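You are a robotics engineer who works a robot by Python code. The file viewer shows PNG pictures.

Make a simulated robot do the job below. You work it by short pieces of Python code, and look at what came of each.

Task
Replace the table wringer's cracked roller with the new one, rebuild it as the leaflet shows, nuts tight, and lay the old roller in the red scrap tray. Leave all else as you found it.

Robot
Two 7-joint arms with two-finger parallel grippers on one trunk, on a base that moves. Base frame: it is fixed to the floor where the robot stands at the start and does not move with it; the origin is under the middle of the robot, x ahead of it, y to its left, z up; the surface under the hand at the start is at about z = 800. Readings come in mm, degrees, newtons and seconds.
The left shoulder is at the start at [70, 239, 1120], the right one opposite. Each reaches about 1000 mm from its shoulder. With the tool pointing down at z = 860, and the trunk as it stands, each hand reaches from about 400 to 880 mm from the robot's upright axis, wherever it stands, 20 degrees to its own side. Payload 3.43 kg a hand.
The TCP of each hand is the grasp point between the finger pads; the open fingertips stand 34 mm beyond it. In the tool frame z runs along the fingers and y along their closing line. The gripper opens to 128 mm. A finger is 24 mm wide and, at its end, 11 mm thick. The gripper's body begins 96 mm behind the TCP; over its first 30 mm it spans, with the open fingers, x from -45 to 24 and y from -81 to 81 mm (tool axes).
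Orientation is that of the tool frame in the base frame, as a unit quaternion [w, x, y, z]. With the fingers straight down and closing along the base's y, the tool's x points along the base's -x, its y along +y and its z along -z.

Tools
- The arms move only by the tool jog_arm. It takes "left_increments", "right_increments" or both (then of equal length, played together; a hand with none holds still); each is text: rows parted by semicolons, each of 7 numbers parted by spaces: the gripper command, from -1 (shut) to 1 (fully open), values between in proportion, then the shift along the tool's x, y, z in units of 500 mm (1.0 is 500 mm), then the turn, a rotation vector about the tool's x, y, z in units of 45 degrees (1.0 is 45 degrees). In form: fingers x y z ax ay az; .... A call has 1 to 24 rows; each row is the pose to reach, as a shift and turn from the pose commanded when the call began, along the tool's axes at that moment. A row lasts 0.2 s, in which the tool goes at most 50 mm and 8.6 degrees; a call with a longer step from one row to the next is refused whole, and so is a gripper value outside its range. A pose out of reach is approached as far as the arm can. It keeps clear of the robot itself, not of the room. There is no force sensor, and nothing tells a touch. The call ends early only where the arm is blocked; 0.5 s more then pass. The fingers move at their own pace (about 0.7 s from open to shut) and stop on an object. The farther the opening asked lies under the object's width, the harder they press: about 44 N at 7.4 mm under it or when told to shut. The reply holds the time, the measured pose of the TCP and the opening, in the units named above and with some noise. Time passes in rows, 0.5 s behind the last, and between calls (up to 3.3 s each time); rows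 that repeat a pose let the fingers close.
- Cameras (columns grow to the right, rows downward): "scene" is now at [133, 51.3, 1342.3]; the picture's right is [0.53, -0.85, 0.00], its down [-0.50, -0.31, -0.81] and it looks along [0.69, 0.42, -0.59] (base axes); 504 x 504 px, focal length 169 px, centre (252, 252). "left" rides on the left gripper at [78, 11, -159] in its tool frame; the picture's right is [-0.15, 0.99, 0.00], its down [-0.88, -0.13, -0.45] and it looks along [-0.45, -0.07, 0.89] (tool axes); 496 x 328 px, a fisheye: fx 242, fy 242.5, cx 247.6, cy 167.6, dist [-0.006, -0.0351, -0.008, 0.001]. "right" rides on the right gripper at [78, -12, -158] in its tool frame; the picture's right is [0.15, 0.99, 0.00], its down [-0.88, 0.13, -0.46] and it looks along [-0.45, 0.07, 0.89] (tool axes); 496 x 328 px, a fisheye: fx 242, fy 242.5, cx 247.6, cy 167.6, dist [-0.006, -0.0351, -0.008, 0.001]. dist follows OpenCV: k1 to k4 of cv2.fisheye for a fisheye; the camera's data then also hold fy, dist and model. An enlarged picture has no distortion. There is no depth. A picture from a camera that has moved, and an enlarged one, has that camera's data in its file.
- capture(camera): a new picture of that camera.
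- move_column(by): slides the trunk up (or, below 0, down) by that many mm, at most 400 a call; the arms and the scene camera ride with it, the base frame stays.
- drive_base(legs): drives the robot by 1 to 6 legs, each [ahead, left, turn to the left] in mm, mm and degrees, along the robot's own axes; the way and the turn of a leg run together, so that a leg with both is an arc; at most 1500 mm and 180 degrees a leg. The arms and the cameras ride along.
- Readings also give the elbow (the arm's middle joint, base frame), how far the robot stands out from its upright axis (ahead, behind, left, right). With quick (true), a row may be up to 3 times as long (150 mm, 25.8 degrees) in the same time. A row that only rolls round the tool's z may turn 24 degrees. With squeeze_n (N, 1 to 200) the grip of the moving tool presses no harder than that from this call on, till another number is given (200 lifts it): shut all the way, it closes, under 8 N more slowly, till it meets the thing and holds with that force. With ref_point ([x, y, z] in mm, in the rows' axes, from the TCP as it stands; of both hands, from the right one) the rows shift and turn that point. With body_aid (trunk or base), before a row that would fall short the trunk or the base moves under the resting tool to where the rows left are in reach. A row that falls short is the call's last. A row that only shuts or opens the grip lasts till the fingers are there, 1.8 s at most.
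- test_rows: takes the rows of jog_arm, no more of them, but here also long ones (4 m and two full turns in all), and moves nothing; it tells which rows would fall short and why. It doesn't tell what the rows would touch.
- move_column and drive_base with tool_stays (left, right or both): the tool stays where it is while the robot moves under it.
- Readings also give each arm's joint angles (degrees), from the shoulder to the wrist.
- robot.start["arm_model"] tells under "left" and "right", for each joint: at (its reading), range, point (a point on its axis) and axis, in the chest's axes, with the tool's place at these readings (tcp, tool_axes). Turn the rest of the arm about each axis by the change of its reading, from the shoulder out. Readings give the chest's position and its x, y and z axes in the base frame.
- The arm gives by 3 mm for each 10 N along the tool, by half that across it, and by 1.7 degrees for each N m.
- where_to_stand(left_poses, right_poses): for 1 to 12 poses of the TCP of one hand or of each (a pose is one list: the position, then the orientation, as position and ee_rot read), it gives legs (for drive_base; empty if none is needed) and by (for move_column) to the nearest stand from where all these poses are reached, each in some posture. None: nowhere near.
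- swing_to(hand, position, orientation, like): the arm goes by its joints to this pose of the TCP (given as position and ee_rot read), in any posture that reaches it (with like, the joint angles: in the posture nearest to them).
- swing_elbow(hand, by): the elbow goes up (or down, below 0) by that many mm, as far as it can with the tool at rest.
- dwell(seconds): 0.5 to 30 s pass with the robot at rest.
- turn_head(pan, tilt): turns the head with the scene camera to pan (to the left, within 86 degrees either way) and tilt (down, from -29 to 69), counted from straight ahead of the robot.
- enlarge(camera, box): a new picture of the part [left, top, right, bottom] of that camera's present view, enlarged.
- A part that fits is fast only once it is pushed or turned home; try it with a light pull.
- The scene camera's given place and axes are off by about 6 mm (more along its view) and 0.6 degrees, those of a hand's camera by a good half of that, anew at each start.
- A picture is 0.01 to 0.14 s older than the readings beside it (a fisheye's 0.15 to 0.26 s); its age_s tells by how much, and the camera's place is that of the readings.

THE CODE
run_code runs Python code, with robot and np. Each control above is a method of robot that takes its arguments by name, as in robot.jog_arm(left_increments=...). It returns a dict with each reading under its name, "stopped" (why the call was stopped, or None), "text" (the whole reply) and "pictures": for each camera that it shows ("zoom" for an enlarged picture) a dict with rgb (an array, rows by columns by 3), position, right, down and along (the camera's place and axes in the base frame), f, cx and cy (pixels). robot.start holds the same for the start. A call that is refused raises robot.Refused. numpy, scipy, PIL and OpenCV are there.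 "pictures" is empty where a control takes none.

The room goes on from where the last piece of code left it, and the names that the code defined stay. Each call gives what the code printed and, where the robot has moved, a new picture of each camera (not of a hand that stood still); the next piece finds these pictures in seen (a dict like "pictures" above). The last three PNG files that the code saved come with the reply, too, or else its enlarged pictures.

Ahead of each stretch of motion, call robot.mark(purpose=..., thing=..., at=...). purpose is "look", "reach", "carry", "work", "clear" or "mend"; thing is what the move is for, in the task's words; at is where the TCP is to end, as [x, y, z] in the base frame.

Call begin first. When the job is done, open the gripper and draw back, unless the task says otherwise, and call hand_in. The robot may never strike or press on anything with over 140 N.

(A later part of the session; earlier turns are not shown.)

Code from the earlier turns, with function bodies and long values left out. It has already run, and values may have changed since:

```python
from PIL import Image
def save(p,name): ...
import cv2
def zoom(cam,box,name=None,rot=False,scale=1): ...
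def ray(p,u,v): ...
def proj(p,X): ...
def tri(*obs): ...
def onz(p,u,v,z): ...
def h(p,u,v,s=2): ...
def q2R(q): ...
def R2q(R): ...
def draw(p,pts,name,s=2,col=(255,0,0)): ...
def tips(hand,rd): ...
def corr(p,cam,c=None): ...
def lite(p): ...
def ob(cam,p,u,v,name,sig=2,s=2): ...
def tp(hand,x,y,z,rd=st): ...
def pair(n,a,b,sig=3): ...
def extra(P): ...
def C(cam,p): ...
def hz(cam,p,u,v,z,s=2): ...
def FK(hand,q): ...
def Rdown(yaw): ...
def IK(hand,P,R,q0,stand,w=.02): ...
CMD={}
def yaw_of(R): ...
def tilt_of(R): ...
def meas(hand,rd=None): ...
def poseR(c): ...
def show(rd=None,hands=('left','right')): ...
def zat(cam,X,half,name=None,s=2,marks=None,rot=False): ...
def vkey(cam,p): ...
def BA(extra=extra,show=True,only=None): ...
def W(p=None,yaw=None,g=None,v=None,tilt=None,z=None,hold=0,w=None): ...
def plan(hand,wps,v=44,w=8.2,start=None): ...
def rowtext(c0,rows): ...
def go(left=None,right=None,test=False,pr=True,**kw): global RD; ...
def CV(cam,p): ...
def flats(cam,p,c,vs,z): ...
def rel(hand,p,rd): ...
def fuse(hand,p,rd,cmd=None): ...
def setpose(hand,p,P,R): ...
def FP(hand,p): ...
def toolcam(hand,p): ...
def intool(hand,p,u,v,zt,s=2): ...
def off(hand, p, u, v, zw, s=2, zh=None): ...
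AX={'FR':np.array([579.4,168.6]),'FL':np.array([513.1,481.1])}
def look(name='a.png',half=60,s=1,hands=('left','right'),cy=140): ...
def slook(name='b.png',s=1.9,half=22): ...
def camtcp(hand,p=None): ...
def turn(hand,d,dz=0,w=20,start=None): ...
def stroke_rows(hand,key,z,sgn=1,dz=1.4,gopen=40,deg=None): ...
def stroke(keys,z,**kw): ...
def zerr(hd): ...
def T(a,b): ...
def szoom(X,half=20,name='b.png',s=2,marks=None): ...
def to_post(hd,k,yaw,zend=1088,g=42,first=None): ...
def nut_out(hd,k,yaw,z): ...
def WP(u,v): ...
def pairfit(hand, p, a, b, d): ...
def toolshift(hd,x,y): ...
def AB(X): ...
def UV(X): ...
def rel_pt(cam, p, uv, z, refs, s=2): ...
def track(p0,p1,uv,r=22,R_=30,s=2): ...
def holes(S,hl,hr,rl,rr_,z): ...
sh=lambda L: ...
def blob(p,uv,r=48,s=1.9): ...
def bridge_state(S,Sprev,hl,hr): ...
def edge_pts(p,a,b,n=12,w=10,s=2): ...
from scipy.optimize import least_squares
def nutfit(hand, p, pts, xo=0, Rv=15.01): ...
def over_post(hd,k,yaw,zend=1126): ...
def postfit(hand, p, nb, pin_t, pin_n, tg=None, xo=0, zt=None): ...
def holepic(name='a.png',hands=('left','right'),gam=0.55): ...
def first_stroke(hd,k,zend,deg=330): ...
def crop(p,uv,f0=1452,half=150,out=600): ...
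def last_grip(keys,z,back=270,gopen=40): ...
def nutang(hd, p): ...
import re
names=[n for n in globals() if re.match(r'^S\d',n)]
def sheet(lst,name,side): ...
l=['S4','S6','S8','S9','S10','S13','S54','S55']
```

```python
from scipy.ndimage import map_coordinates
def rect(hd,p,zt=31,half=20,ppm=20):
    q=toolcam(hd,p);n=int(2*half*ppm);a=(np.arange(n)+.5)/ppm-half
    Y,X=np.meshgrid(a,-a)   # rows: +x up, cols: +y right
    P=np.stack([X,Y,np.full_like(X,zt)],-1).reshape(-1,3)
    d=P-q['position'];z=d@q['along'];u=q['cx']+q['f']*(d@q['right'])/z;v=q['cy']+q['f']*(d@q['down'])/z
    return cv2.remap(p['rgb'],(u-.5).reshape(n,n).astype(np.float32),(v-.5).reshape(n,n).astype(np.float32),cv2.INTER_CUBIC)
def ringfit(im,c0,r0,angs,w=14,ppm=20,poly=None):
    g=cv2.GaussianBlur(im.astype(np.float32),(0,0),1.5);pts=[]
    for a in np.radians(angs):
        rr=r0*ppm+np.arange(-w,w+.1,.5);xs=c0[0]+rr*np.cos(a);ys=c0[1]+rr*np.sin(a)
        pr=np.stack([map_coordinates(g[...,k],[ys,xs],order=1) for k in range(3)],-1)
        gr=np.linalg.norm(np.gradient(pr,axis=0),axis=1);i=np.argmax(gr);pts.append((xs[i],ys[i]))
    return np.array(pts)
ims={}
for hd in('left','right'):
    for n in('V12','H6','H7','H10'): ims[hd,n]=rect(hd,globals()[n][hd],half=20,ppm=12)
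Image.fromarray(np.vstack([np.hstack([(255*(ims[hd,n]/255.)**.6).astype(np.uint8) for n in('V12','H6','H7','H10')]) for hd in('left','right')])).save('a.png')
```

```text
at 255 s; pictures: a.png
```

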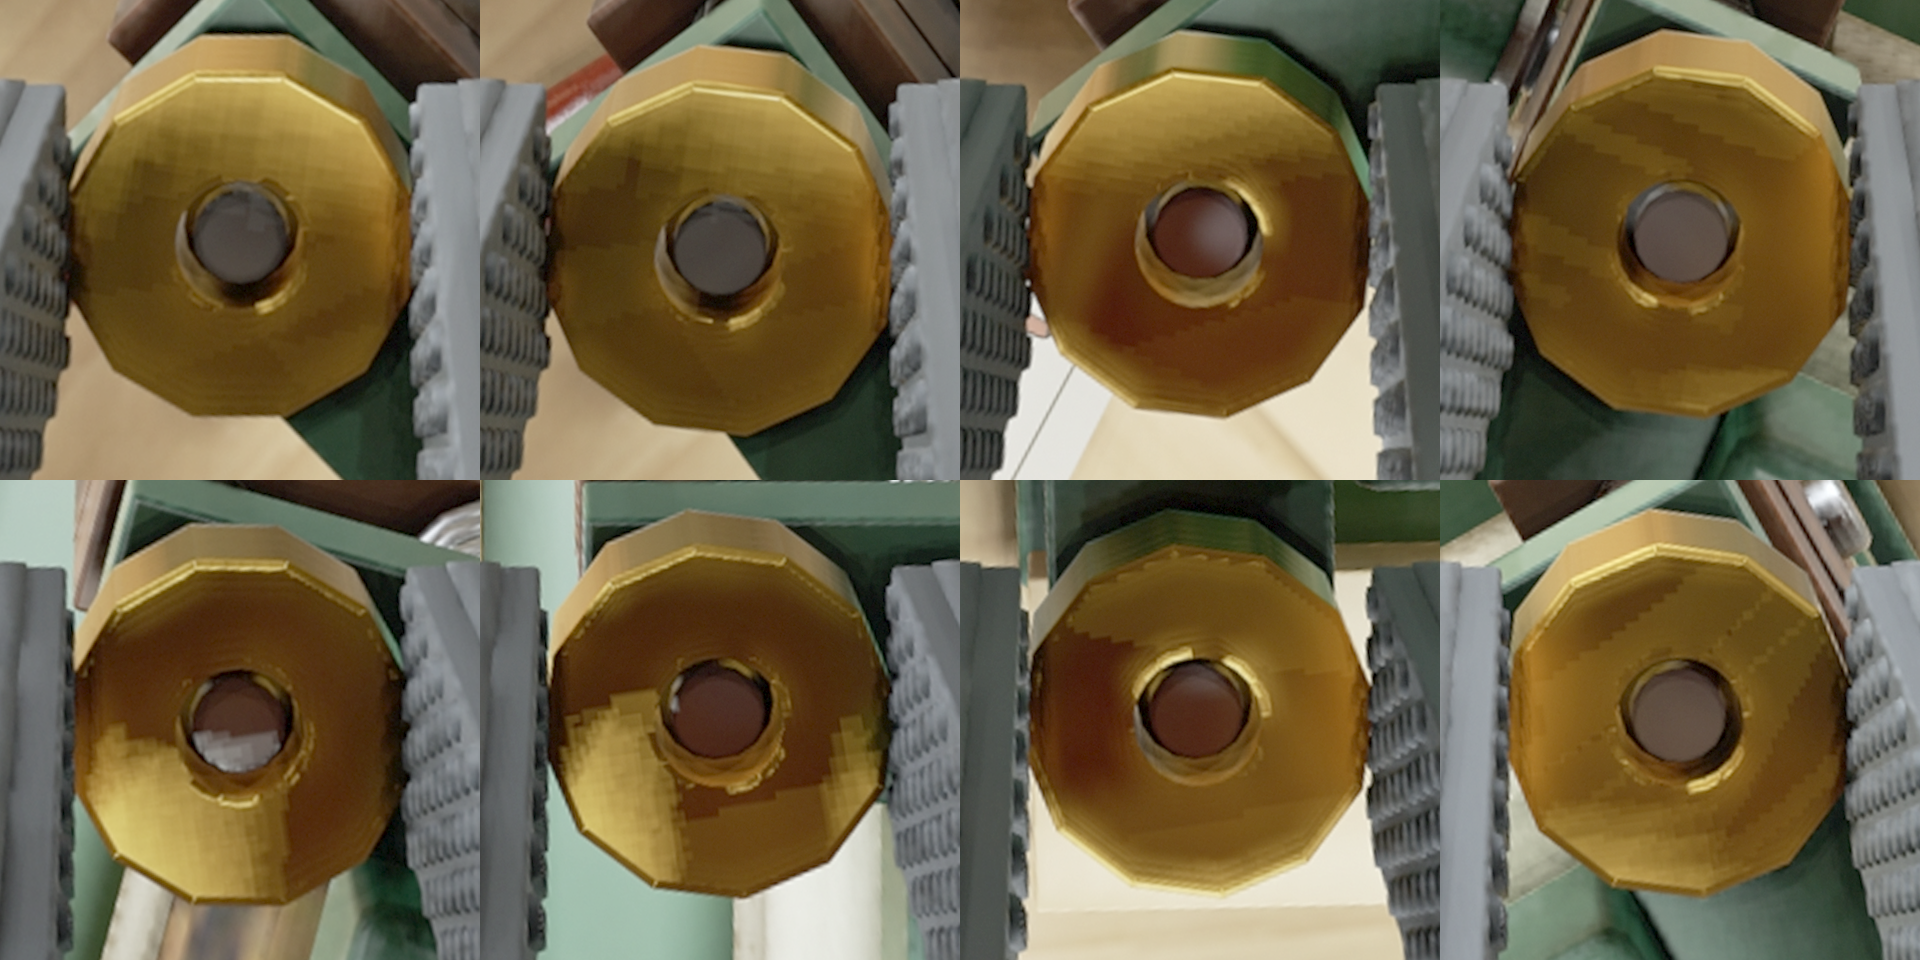

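```python
def recess(hd,p,c0,pc0,dbg=None,ppm=20):
    im=rect(hd,p,half=20,ppm=ppm);im=(255*(im/255.)**.6).astype(np.uint8)
    c0=np.array(c0,float);pc0=np.array(pc0,float)
    pts=ringfit(im,c0,14.5,np.arange(32,149,2),w=18)
    top=ringfit(im,c0,14.0,np.arange(235,306,2),w=10)
    def polyr(P,x,R):
        d=P-x[:2];a=np.degrees(np.arctan2(d[:,1],d[:,0]))-x[2];a=(a+15)%30-15
        return np.linalg.norm(d,axis=1)*np.cos(np.radians(a))-R
    best=min((least_squares(lambda x:polyr(pts,x,14.3*ppm),[*c0,a0],loss='cauchy',f_scale=1) for a0 in(0,8,16,23)),key=lambda s:s.cost)
    q=ringfit(im,pc0,3.9,np.arange(15,166,4),w=9)
    s=least_squares(lambda x:np.linalg.norm(q-x,axis=1)-3.9*ppm,pc0,loss='cauchy',f_scale=1)
    if dbg is not None:
        for P in np.r_[pts,q]: cv2.circle(im,tuple(int(round(t)) for t in P),2,(255,0,0),-1)
        dbg.append(cv2.resize(im,None,fx=.6,fy=.6))
    d=(best.x[:2]-s.x)/ppm
    return np.round(d,3),round(best.x[2]%30,1),np.round(best.x[:2]/ppm-20,2),round(best.cost,1),round(s.cost,1)
k=20/12
G={('left','V12'):((239,243),(239,237)),('left','H6'):((239,258),(240,248)),('left','H7'):((238,241),(239,231)),('left','H10'):((240,241),(241,236)),
('right','V12'):((239,252),(238,245)),('right','H6'):((239,241),(240,232)),('right','H7'):((238,241),(239,231)),('right','H10'):((240,241),(239,236))}
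dbg=[]
for (hd,n),(a,b) in G.items(): print(hd,n,recess(hd,globals()[n][hd],np.array(a)*k,np.array(b)*k,dbg))
for n in('H8','H9'):
    for hd in('left','right'): print(hd,n,recess(hd,globals()[n][hd],np.array((240,241))*k,np.array((240,234))*k))
Image.fromarray(np.vstack([np.hstack(dbg[:4]),np.hstack(dbg[4:])])).save('a.png')
```

```text
left V12 (array([0.21, 0.71]), np.float64(0.3), array([0.04, 0.45]), np.float64(18.8), np.float64(30.1))
left H6 (array([-0.  ,  1.09]), np.float64(6.5), array([0.04, 1.69]), np.float64(17.8), np.float64(29.5))
left H7 (array([-0.16,  0.78]), np.float64(6.3), array([-0.17,  0.22]), np.float64(10.5), np.float64(29.7))
left H10 (array([-0.16,  0.7 ]), np.float64(6.4), array([-0.05,  0.3 ]), np.float64(21.0), np.float64(13.5))
right V12 (array([0.67, 0.29]), np.float64(2.3), array([0.48, 0.69]), np.float64(64.1), np.float64(12.9))
right H6 (array([0.01, 0.85]), np.float64(7.0), array([-0.11,  0.23]), np.float64(4.5), np.float64(29.5))
right H7 (array([0.12, 0.32]), np.float64(7.1), array([-0.12, -0.33]), np.float64(38.2), np.float64(23.6))
right H10 (array([0.12, 0.69]), np.float64(7.5), array([0.02, 0.22]), np.float64(64.5), np.float64(23.7))
left H8 (array([-0.11,  0.67]), np.float64(6.6), array([-0.11,  0.23]), np.float64(32.5), np.float64(25.8))
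right H8 (array([0.1 , 0.77]), np.float64(6.7), array([-0.07,  0.19]), np.float64(13.6), np.float64(15.9))
left H9 (array([-0.1,  0.5]), np.float64(6.1), array([-0.17,  0.25]), np.float64(20.1), np.float64(34.5))
right H9 (array([0.03, 0.72]), np.float64(7.1), array([-0.13,  0.25]), np.float64(19.2), np.float64(6.1))
at 255 s; pictures: a.png
```

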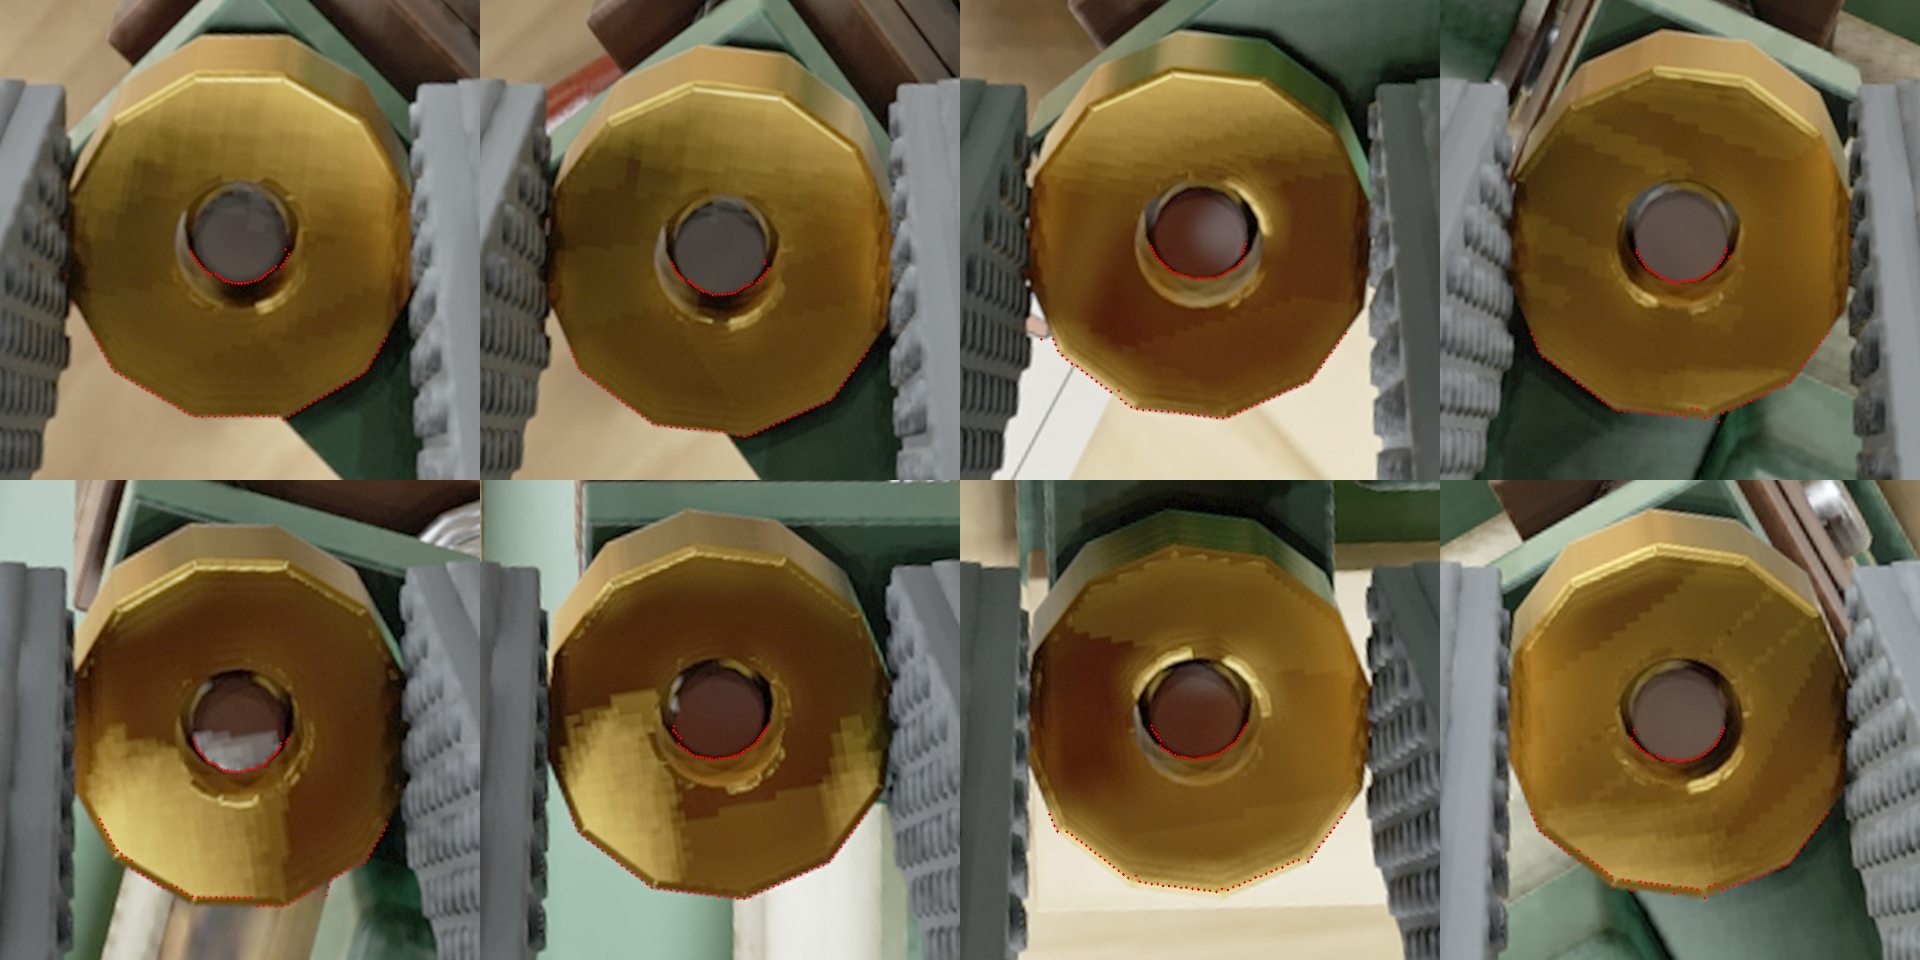

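```python
go(left=turn('left',-40,0,w=12),right=turn('right',-40,0,w=12),quick=True)
H11=holepic('b.png')
S56=slook('a.png')
for hd in('left','right'): print(hd,recess(hd,H11[hd],np.array((240,241))*k,np.array((240,236))*k))
```

```text
t 256.6 stopped None chest [23.1, 137.0, 1224.4] base [17.7, 131.2, 15.6]
  left [576.1, 495.3, 1075.5, 173.9, 0.1, -0.0] err [-1.3, 1.0, -1.5, -0.07, 0.11, -0.01] w 28.4 j [98, 37, -88, 95, 97, -96, -142]
  right [640.6, 181.0, 1076.6, 120.0, 0.0, 0.0] err [-0.4, -1.0, -0.8, -0.0, 0.0, 0.0] w 28.2 j [105, 29, -99, 98, -77, 87, 143]
left (array([0.05, 0.6 ]), np.float64(7.2), array([0.13, 0.32]), np.float64(16.6), np.float64(7.5))
right (array([0.2 , 0.52]), np.float64(7.1), array([-0.12,  0.14]), np.float64(29.4), np.float64(23.1))
at 257 s; pictures: scene, right, left, b.png, a.png
```

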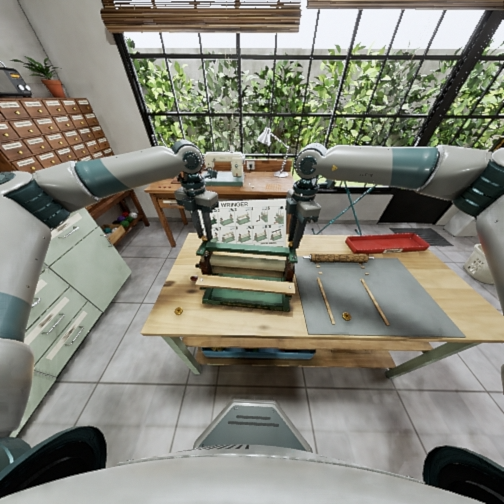

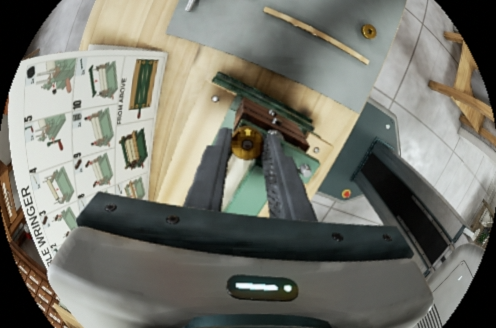

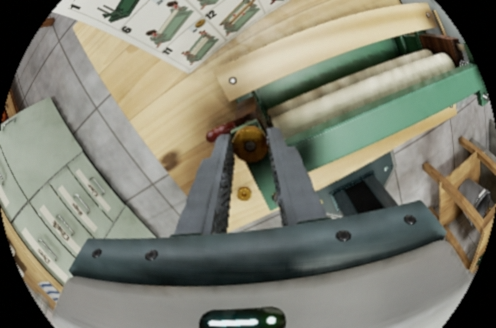

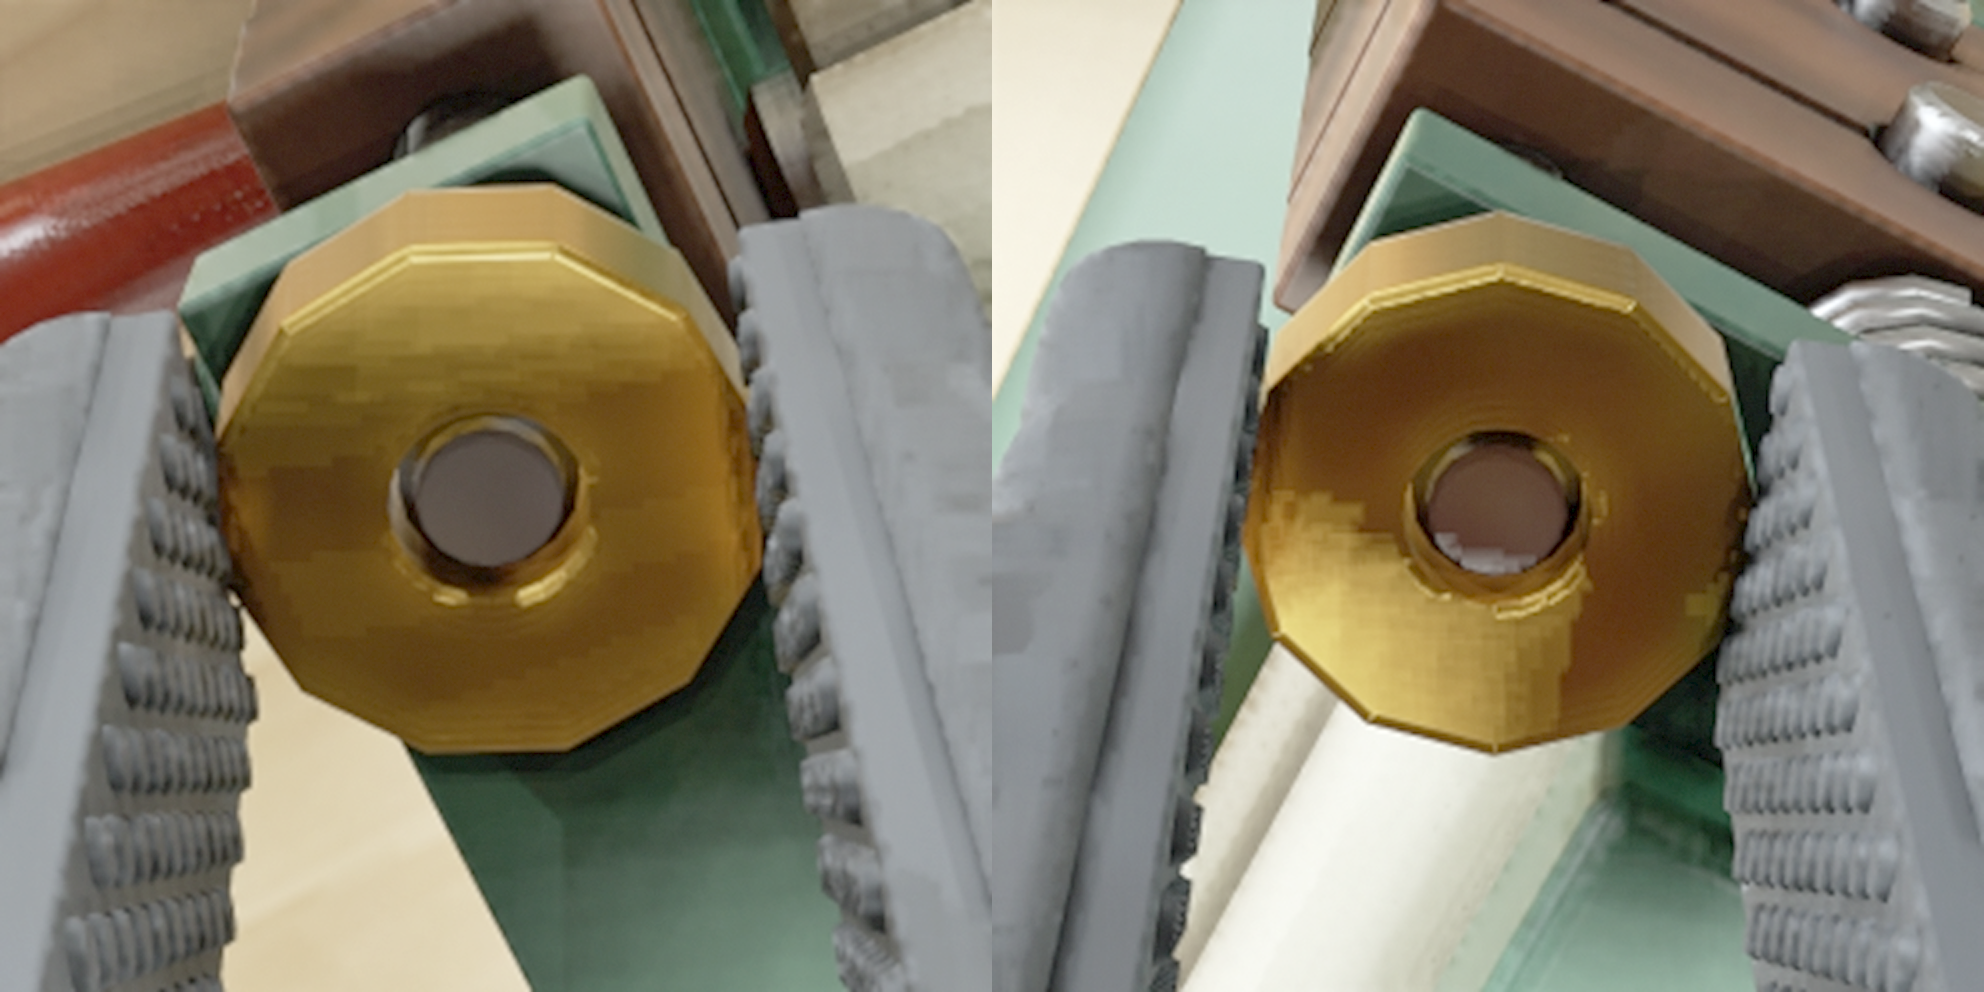

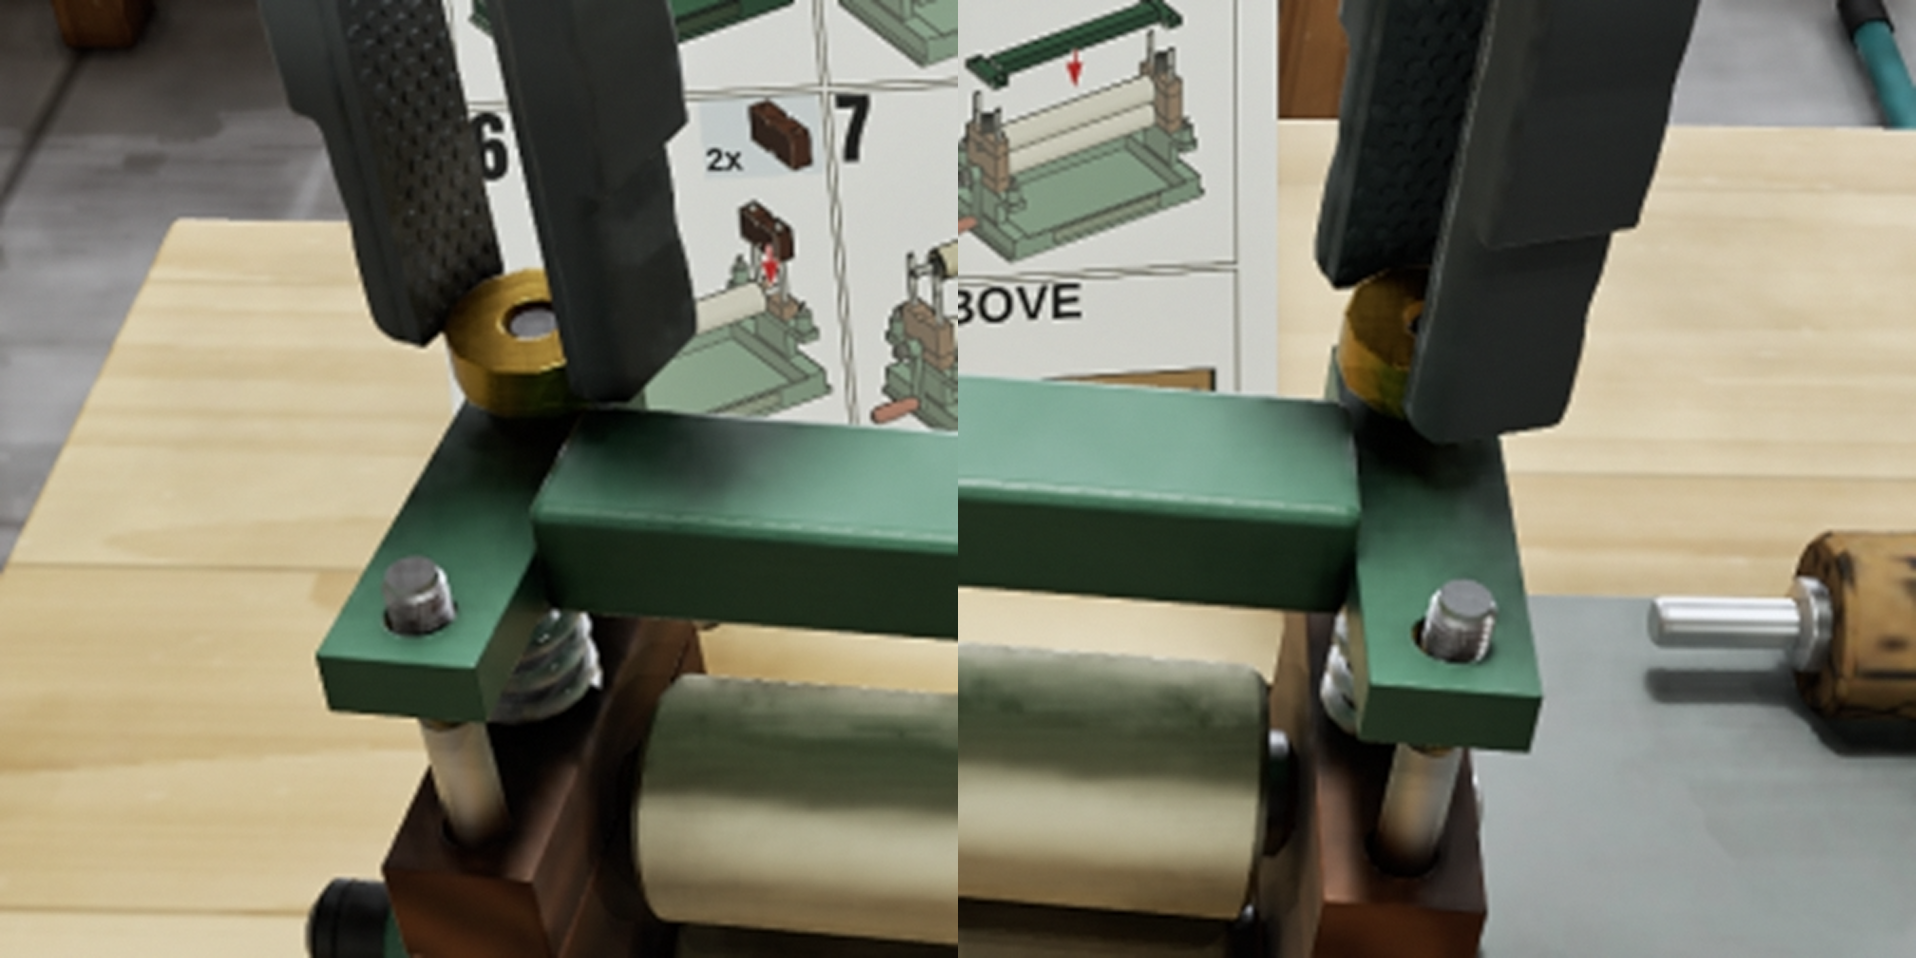

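```python
def to_spot(hd,P,yaw,z):
    y0=CMD[hd][3];p0=CMD[hd][:2].copy();P=np.array(P,float)
    return plan(hd,[W(g=44),W(z=1100,v=24),W([*(P*.3+p0*.7),1110],yaw=y0*.8+yaw*.2),W([*(P*.85+p0*.15),1095],yaw=y0*.55+yaw*.45),W([*P,1040],yaw=y0*.35+yaw*.65),W(z=z+25,yaw=yaw),W(z=z,v=22,hold=1)],w=17)
L=to_spot('left',(385,554.5),-45,866);R=to_spot('right',(556,-68.5),-95,872)
go(left=L,right=R,test=True)
robot.mark(purpose='clear',thing='back nuts',at=[577.4,494.3,1100.0])
go(left=L[:2],right=R[:2],pr=False,quick=True) if False else None
robot.mark(purpose='reach',thing='front nuts',at=[385.0,554.5,846.0])
go(left=L,right=R,quick=True)
V57=look('a.png',s=2,half=50,cy=140)
S57=slook('b.png')
print(zerr('left'),zerr('right'))
```

```text
16 every row is in reach
t 261.0 stopped None chest [20.9, 134.8, 1225.8] base [17.6, 131.2, 15.6]
  left [382.7, 554.5, 865.5, -44.9, 0.1, -0.0] err [-2.3, 0.0, -0.5, 0.08, 0.11, -0.04] w 44.3 j [82, 60, -102, 126, 75, -77, 7]
  right [554.4, -69.5, 871.9, -95.1, -0.4, 0.1] err [-1.6, -1.0, -0.1, -0.11, -0.4, 0.1] w 44.4 j [85, 64, -104, 125, -103, 76, -7]
0.4183590445477421 -0.29794650942517364
at 261 s; pictures: scene, right, left, a.png, b.png
```

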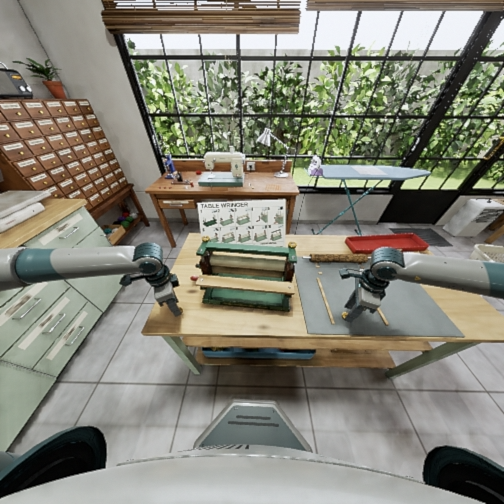

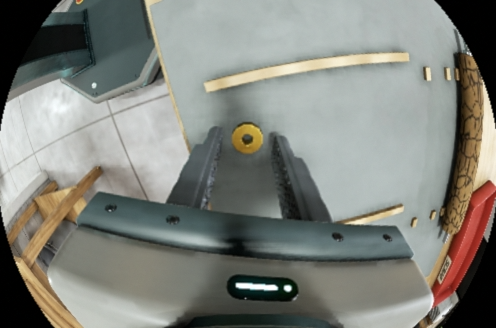

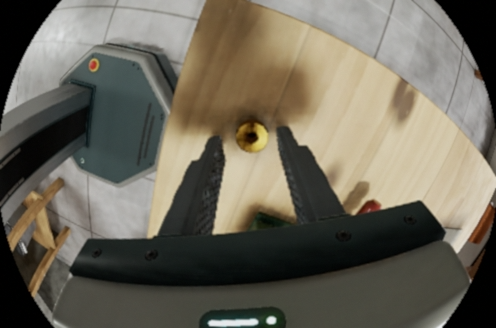

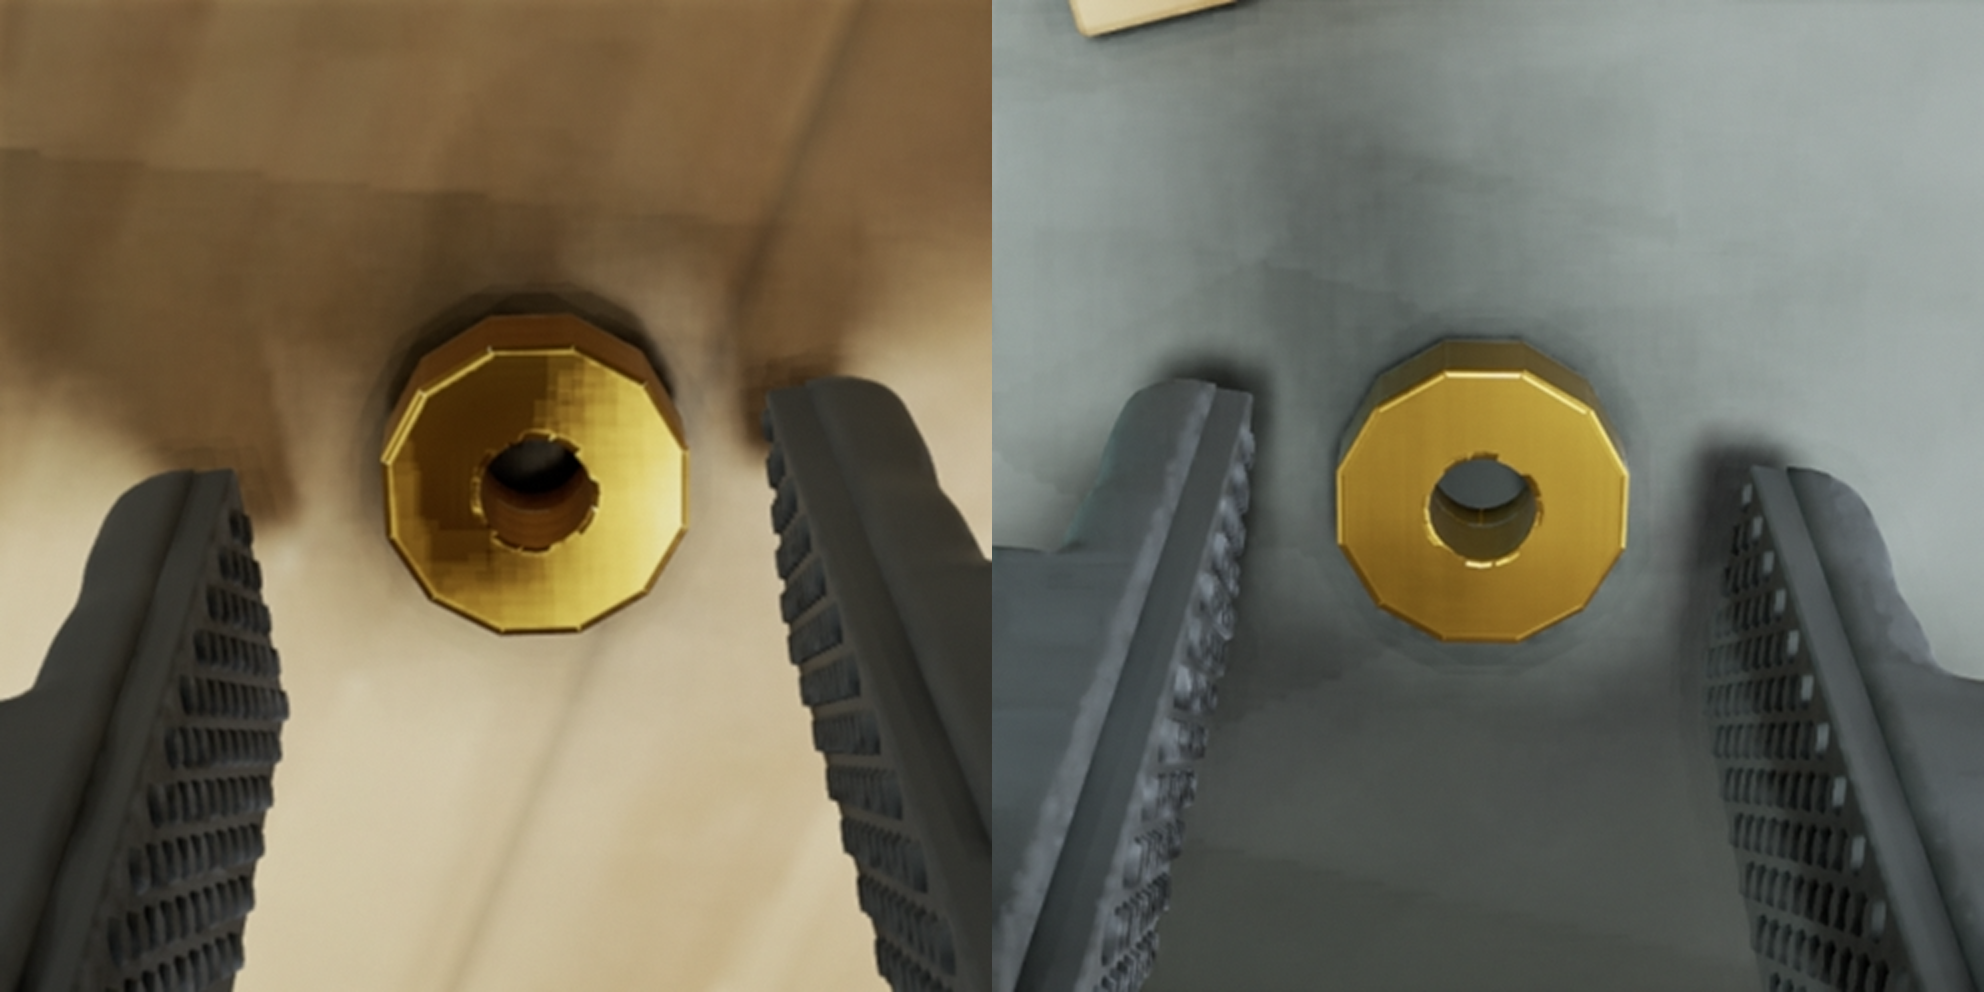

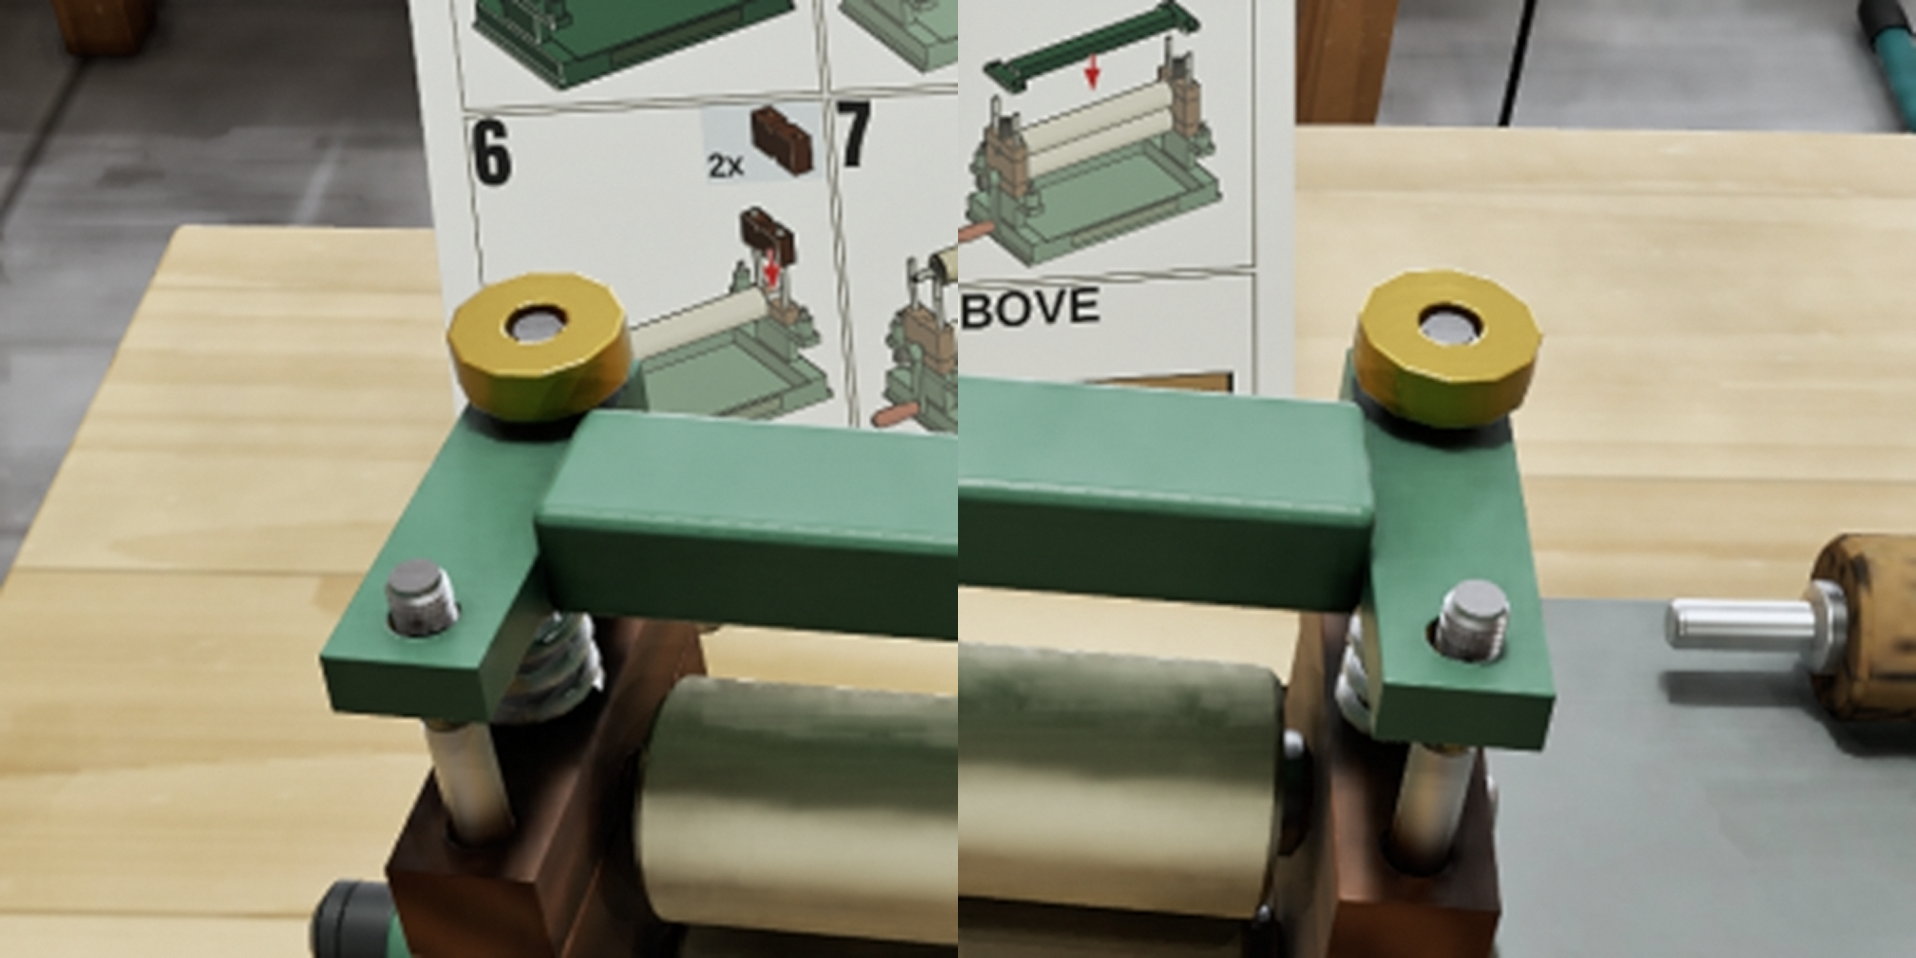

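```python
nl=[(490,348),(576,349),(651,386),(689,449),(689,529),(650,594),(582,633),(502,633),(430,601),(388,539),(384,462),(417,392)]
nr=[(1446,373),(1526,374),(1593,407),(1629,472),(1627,547),(1588,610),(1520,643),(1443,642),(1377,607),(1339,544),(1339,469),(1378,406)]
print(nutfit('left',V57['left'],nl),nutfit('right',V57['right'],nr,992))
ol=off('left',V57['left'],537,492,815);or_=off('right',V57['right'],1483-992,510,821.6)
print(ol,or_, intool('left',V57['left'],537,492,51),intool('right',V57['right'],1483-992,510,50.3))
```

```text
(array([-1.88,  1.69, 55.02]), np.float64(-8.4), np.float64(0.14)) (array([-2.76,  0.33, 51.9 ]), np.float64(7.2), np.float64(0.14))
[1.5  1.21] [-0.1  -2.27] [-0.15  1.86 51.  ] [-2.04  0.12 50.3 ]
at 261 s; pictures: none, as the robot has not moved
```

```python
pl=toolshift('left',-0.3,1.8);pr_=toolshift('right',-2.1,0.15)
L=plan('left',[W([*pl,853],yaw=-51.6,v=12),W(z=844.3,v=8,hold=1),W(g=0)])
R=plan('right',[W([*pr_,860],yaw=-87.2,v=12),W(z=852.4,v=8,hold=1),W(g=0)])
go(left=L,right=R)
V58=holepic('a.png')
print(zerr('left'),zerr('right'))
```

```text
t 263.6 stopped None chest [20.9, 134.8, 1225.8] base [17.6, 131.2, 15.6]
  left [386.0, 554.7, 843.6, -51.4, 0.2, -0.1] err [-0.48, -0.86, -0.7, 0.16, 0.21, -0.1] w 26.7 j [80, 60, -104, 124, 73, -75, 0]
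  right [554.8, -70.8, 852.2, -87.1, -0.3, 0.2] err [-1.17, -0.19, -0.2, 0.12, -0.33, 0.15] w 27.9 j [83, 64, -105, 124, -105, 74, -15]
0.2248046989118393 -0.04767649905909366
at 264 s; pictures: scene, right, left, a.png
```

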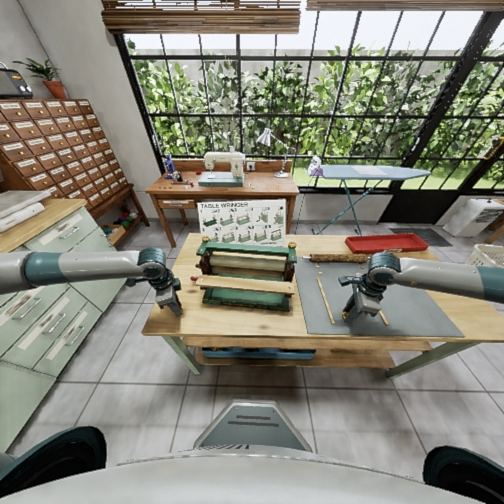

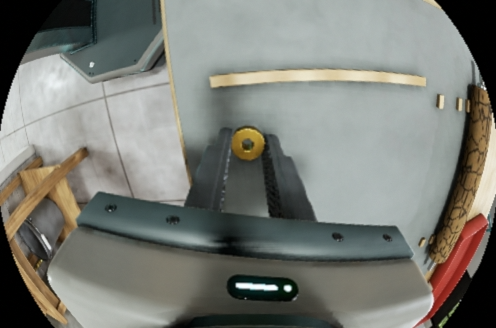

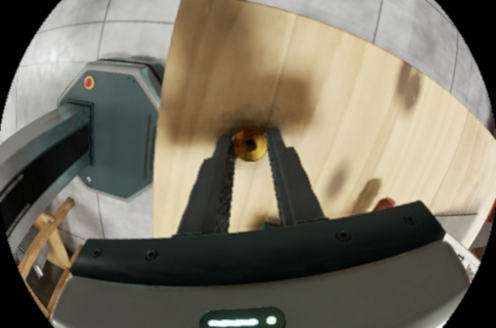

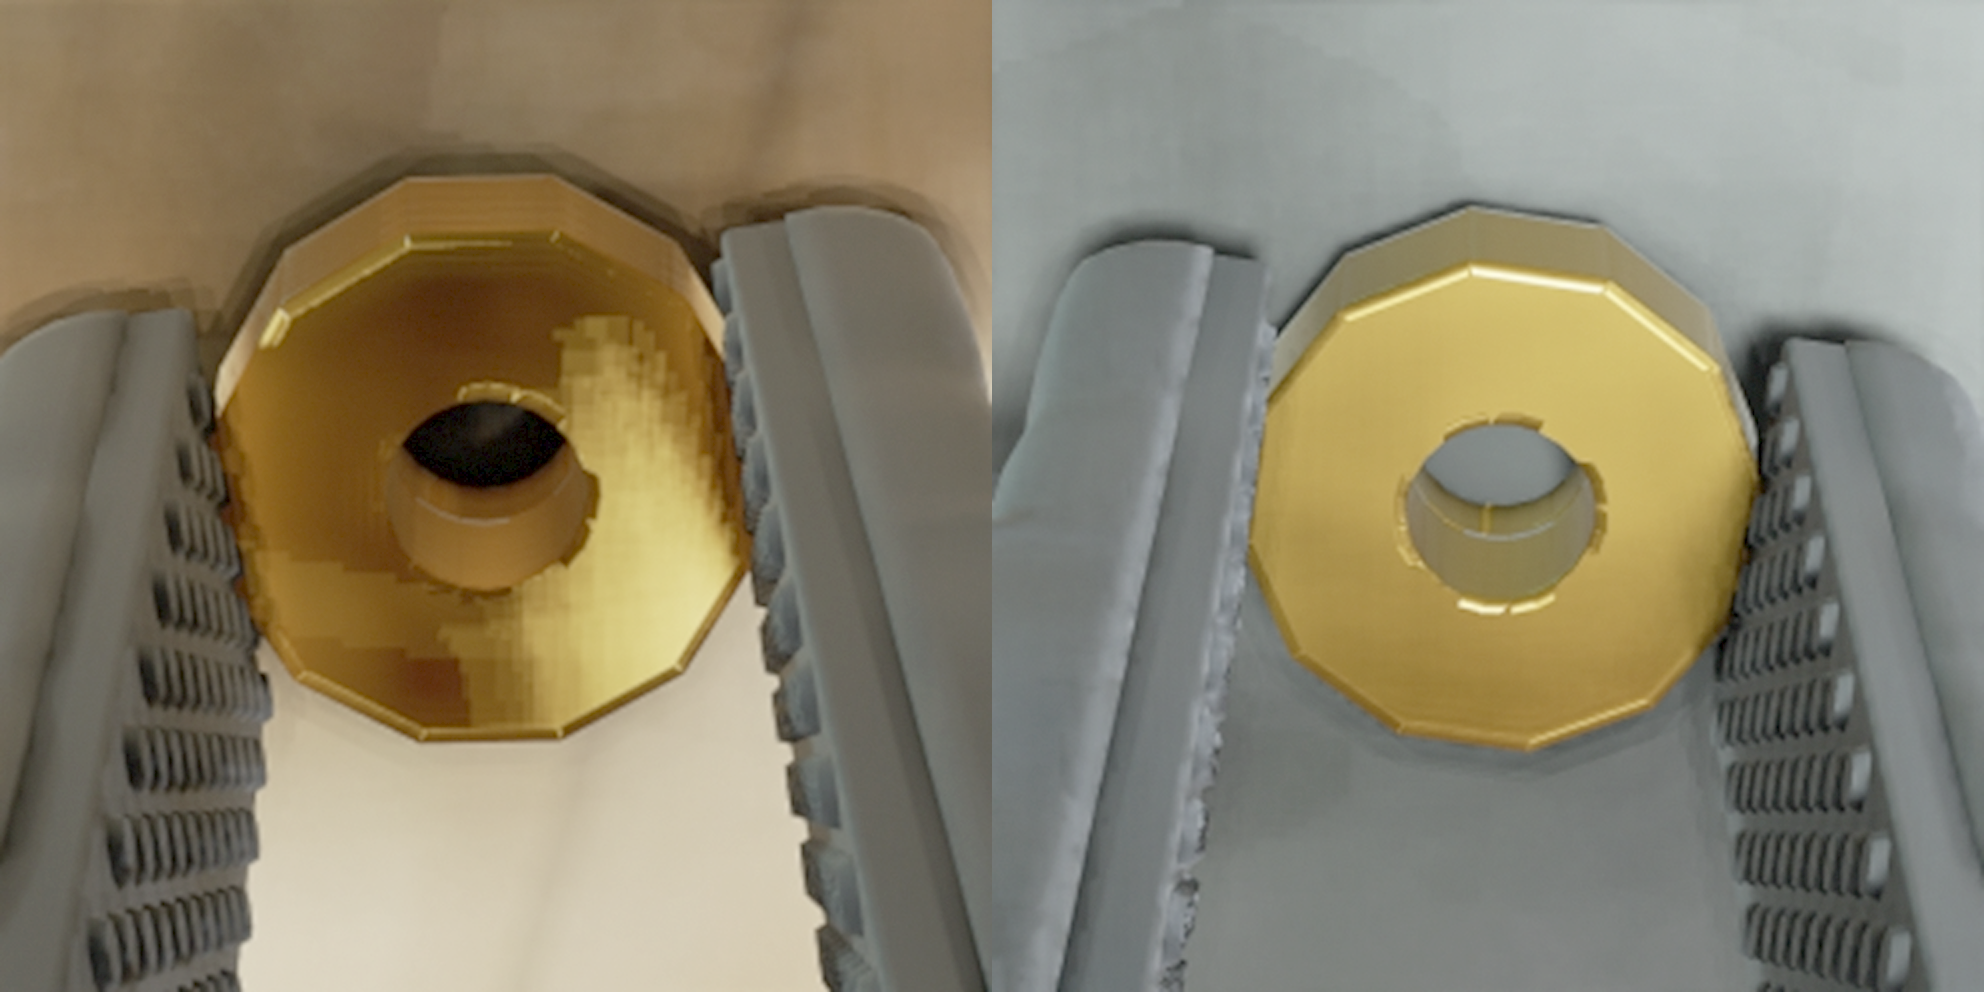

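```python
NT={'left':intool('left',V58['left'],486,495,29.5),'right':intool('right',V58['right'],1501-992,512,30.7)};print(NT)
YR={'left':(-216,114),'right':(-255,75)}
AX['FL']=np.array([513.6,481.6]);AX['FR']=np.array([578.6,168.4])
L=over_post('left','FL',114,1130);R=over_post('right','FR',75,1131)
go(left=L,right=R,test=True)
robot.mark(purpose='carry',thing='front nuts',at=[513.6,481.6,1082.0])
go(left=L,right=R,quick=True)
V59=look('a.png',s=2,half=40,cy=132)
V59w=look('b.png',s=2,half=95,cy=130)
print(zerr('left'),zerr('right'))
```

```text
{'left': array([ 1.06,  0.02, 29.5 ]), 'right': array([ 0.41, -0.07, 30.7 ])}
15 every row is in reach
t 267.5 stopped None chest [22.9, 135.9, 1225.6] base [17.6, 131.2, 15.6]
  left [513.8, 482.1, 1130.6, 114.2, -0.1, 0.1] err [0.62, -0.48, 0.6, 0.24, -0.1, 0.06] w 26.7 j [110, 41, -96, 106, 106, -93, 164]
  right [579.9, 168.8, 1130.4, 75.0, -0.2, 0.0] err [1.26, -0.01, -0.6, 0.05, -0.16, 0.02] w 27.9 j [103, 31, -86, 107, -76, 97, -162]
0.7374461673052792 -0.9616337350214508
at 268 s; pictures: scene, right, left, a.png, b.png
```

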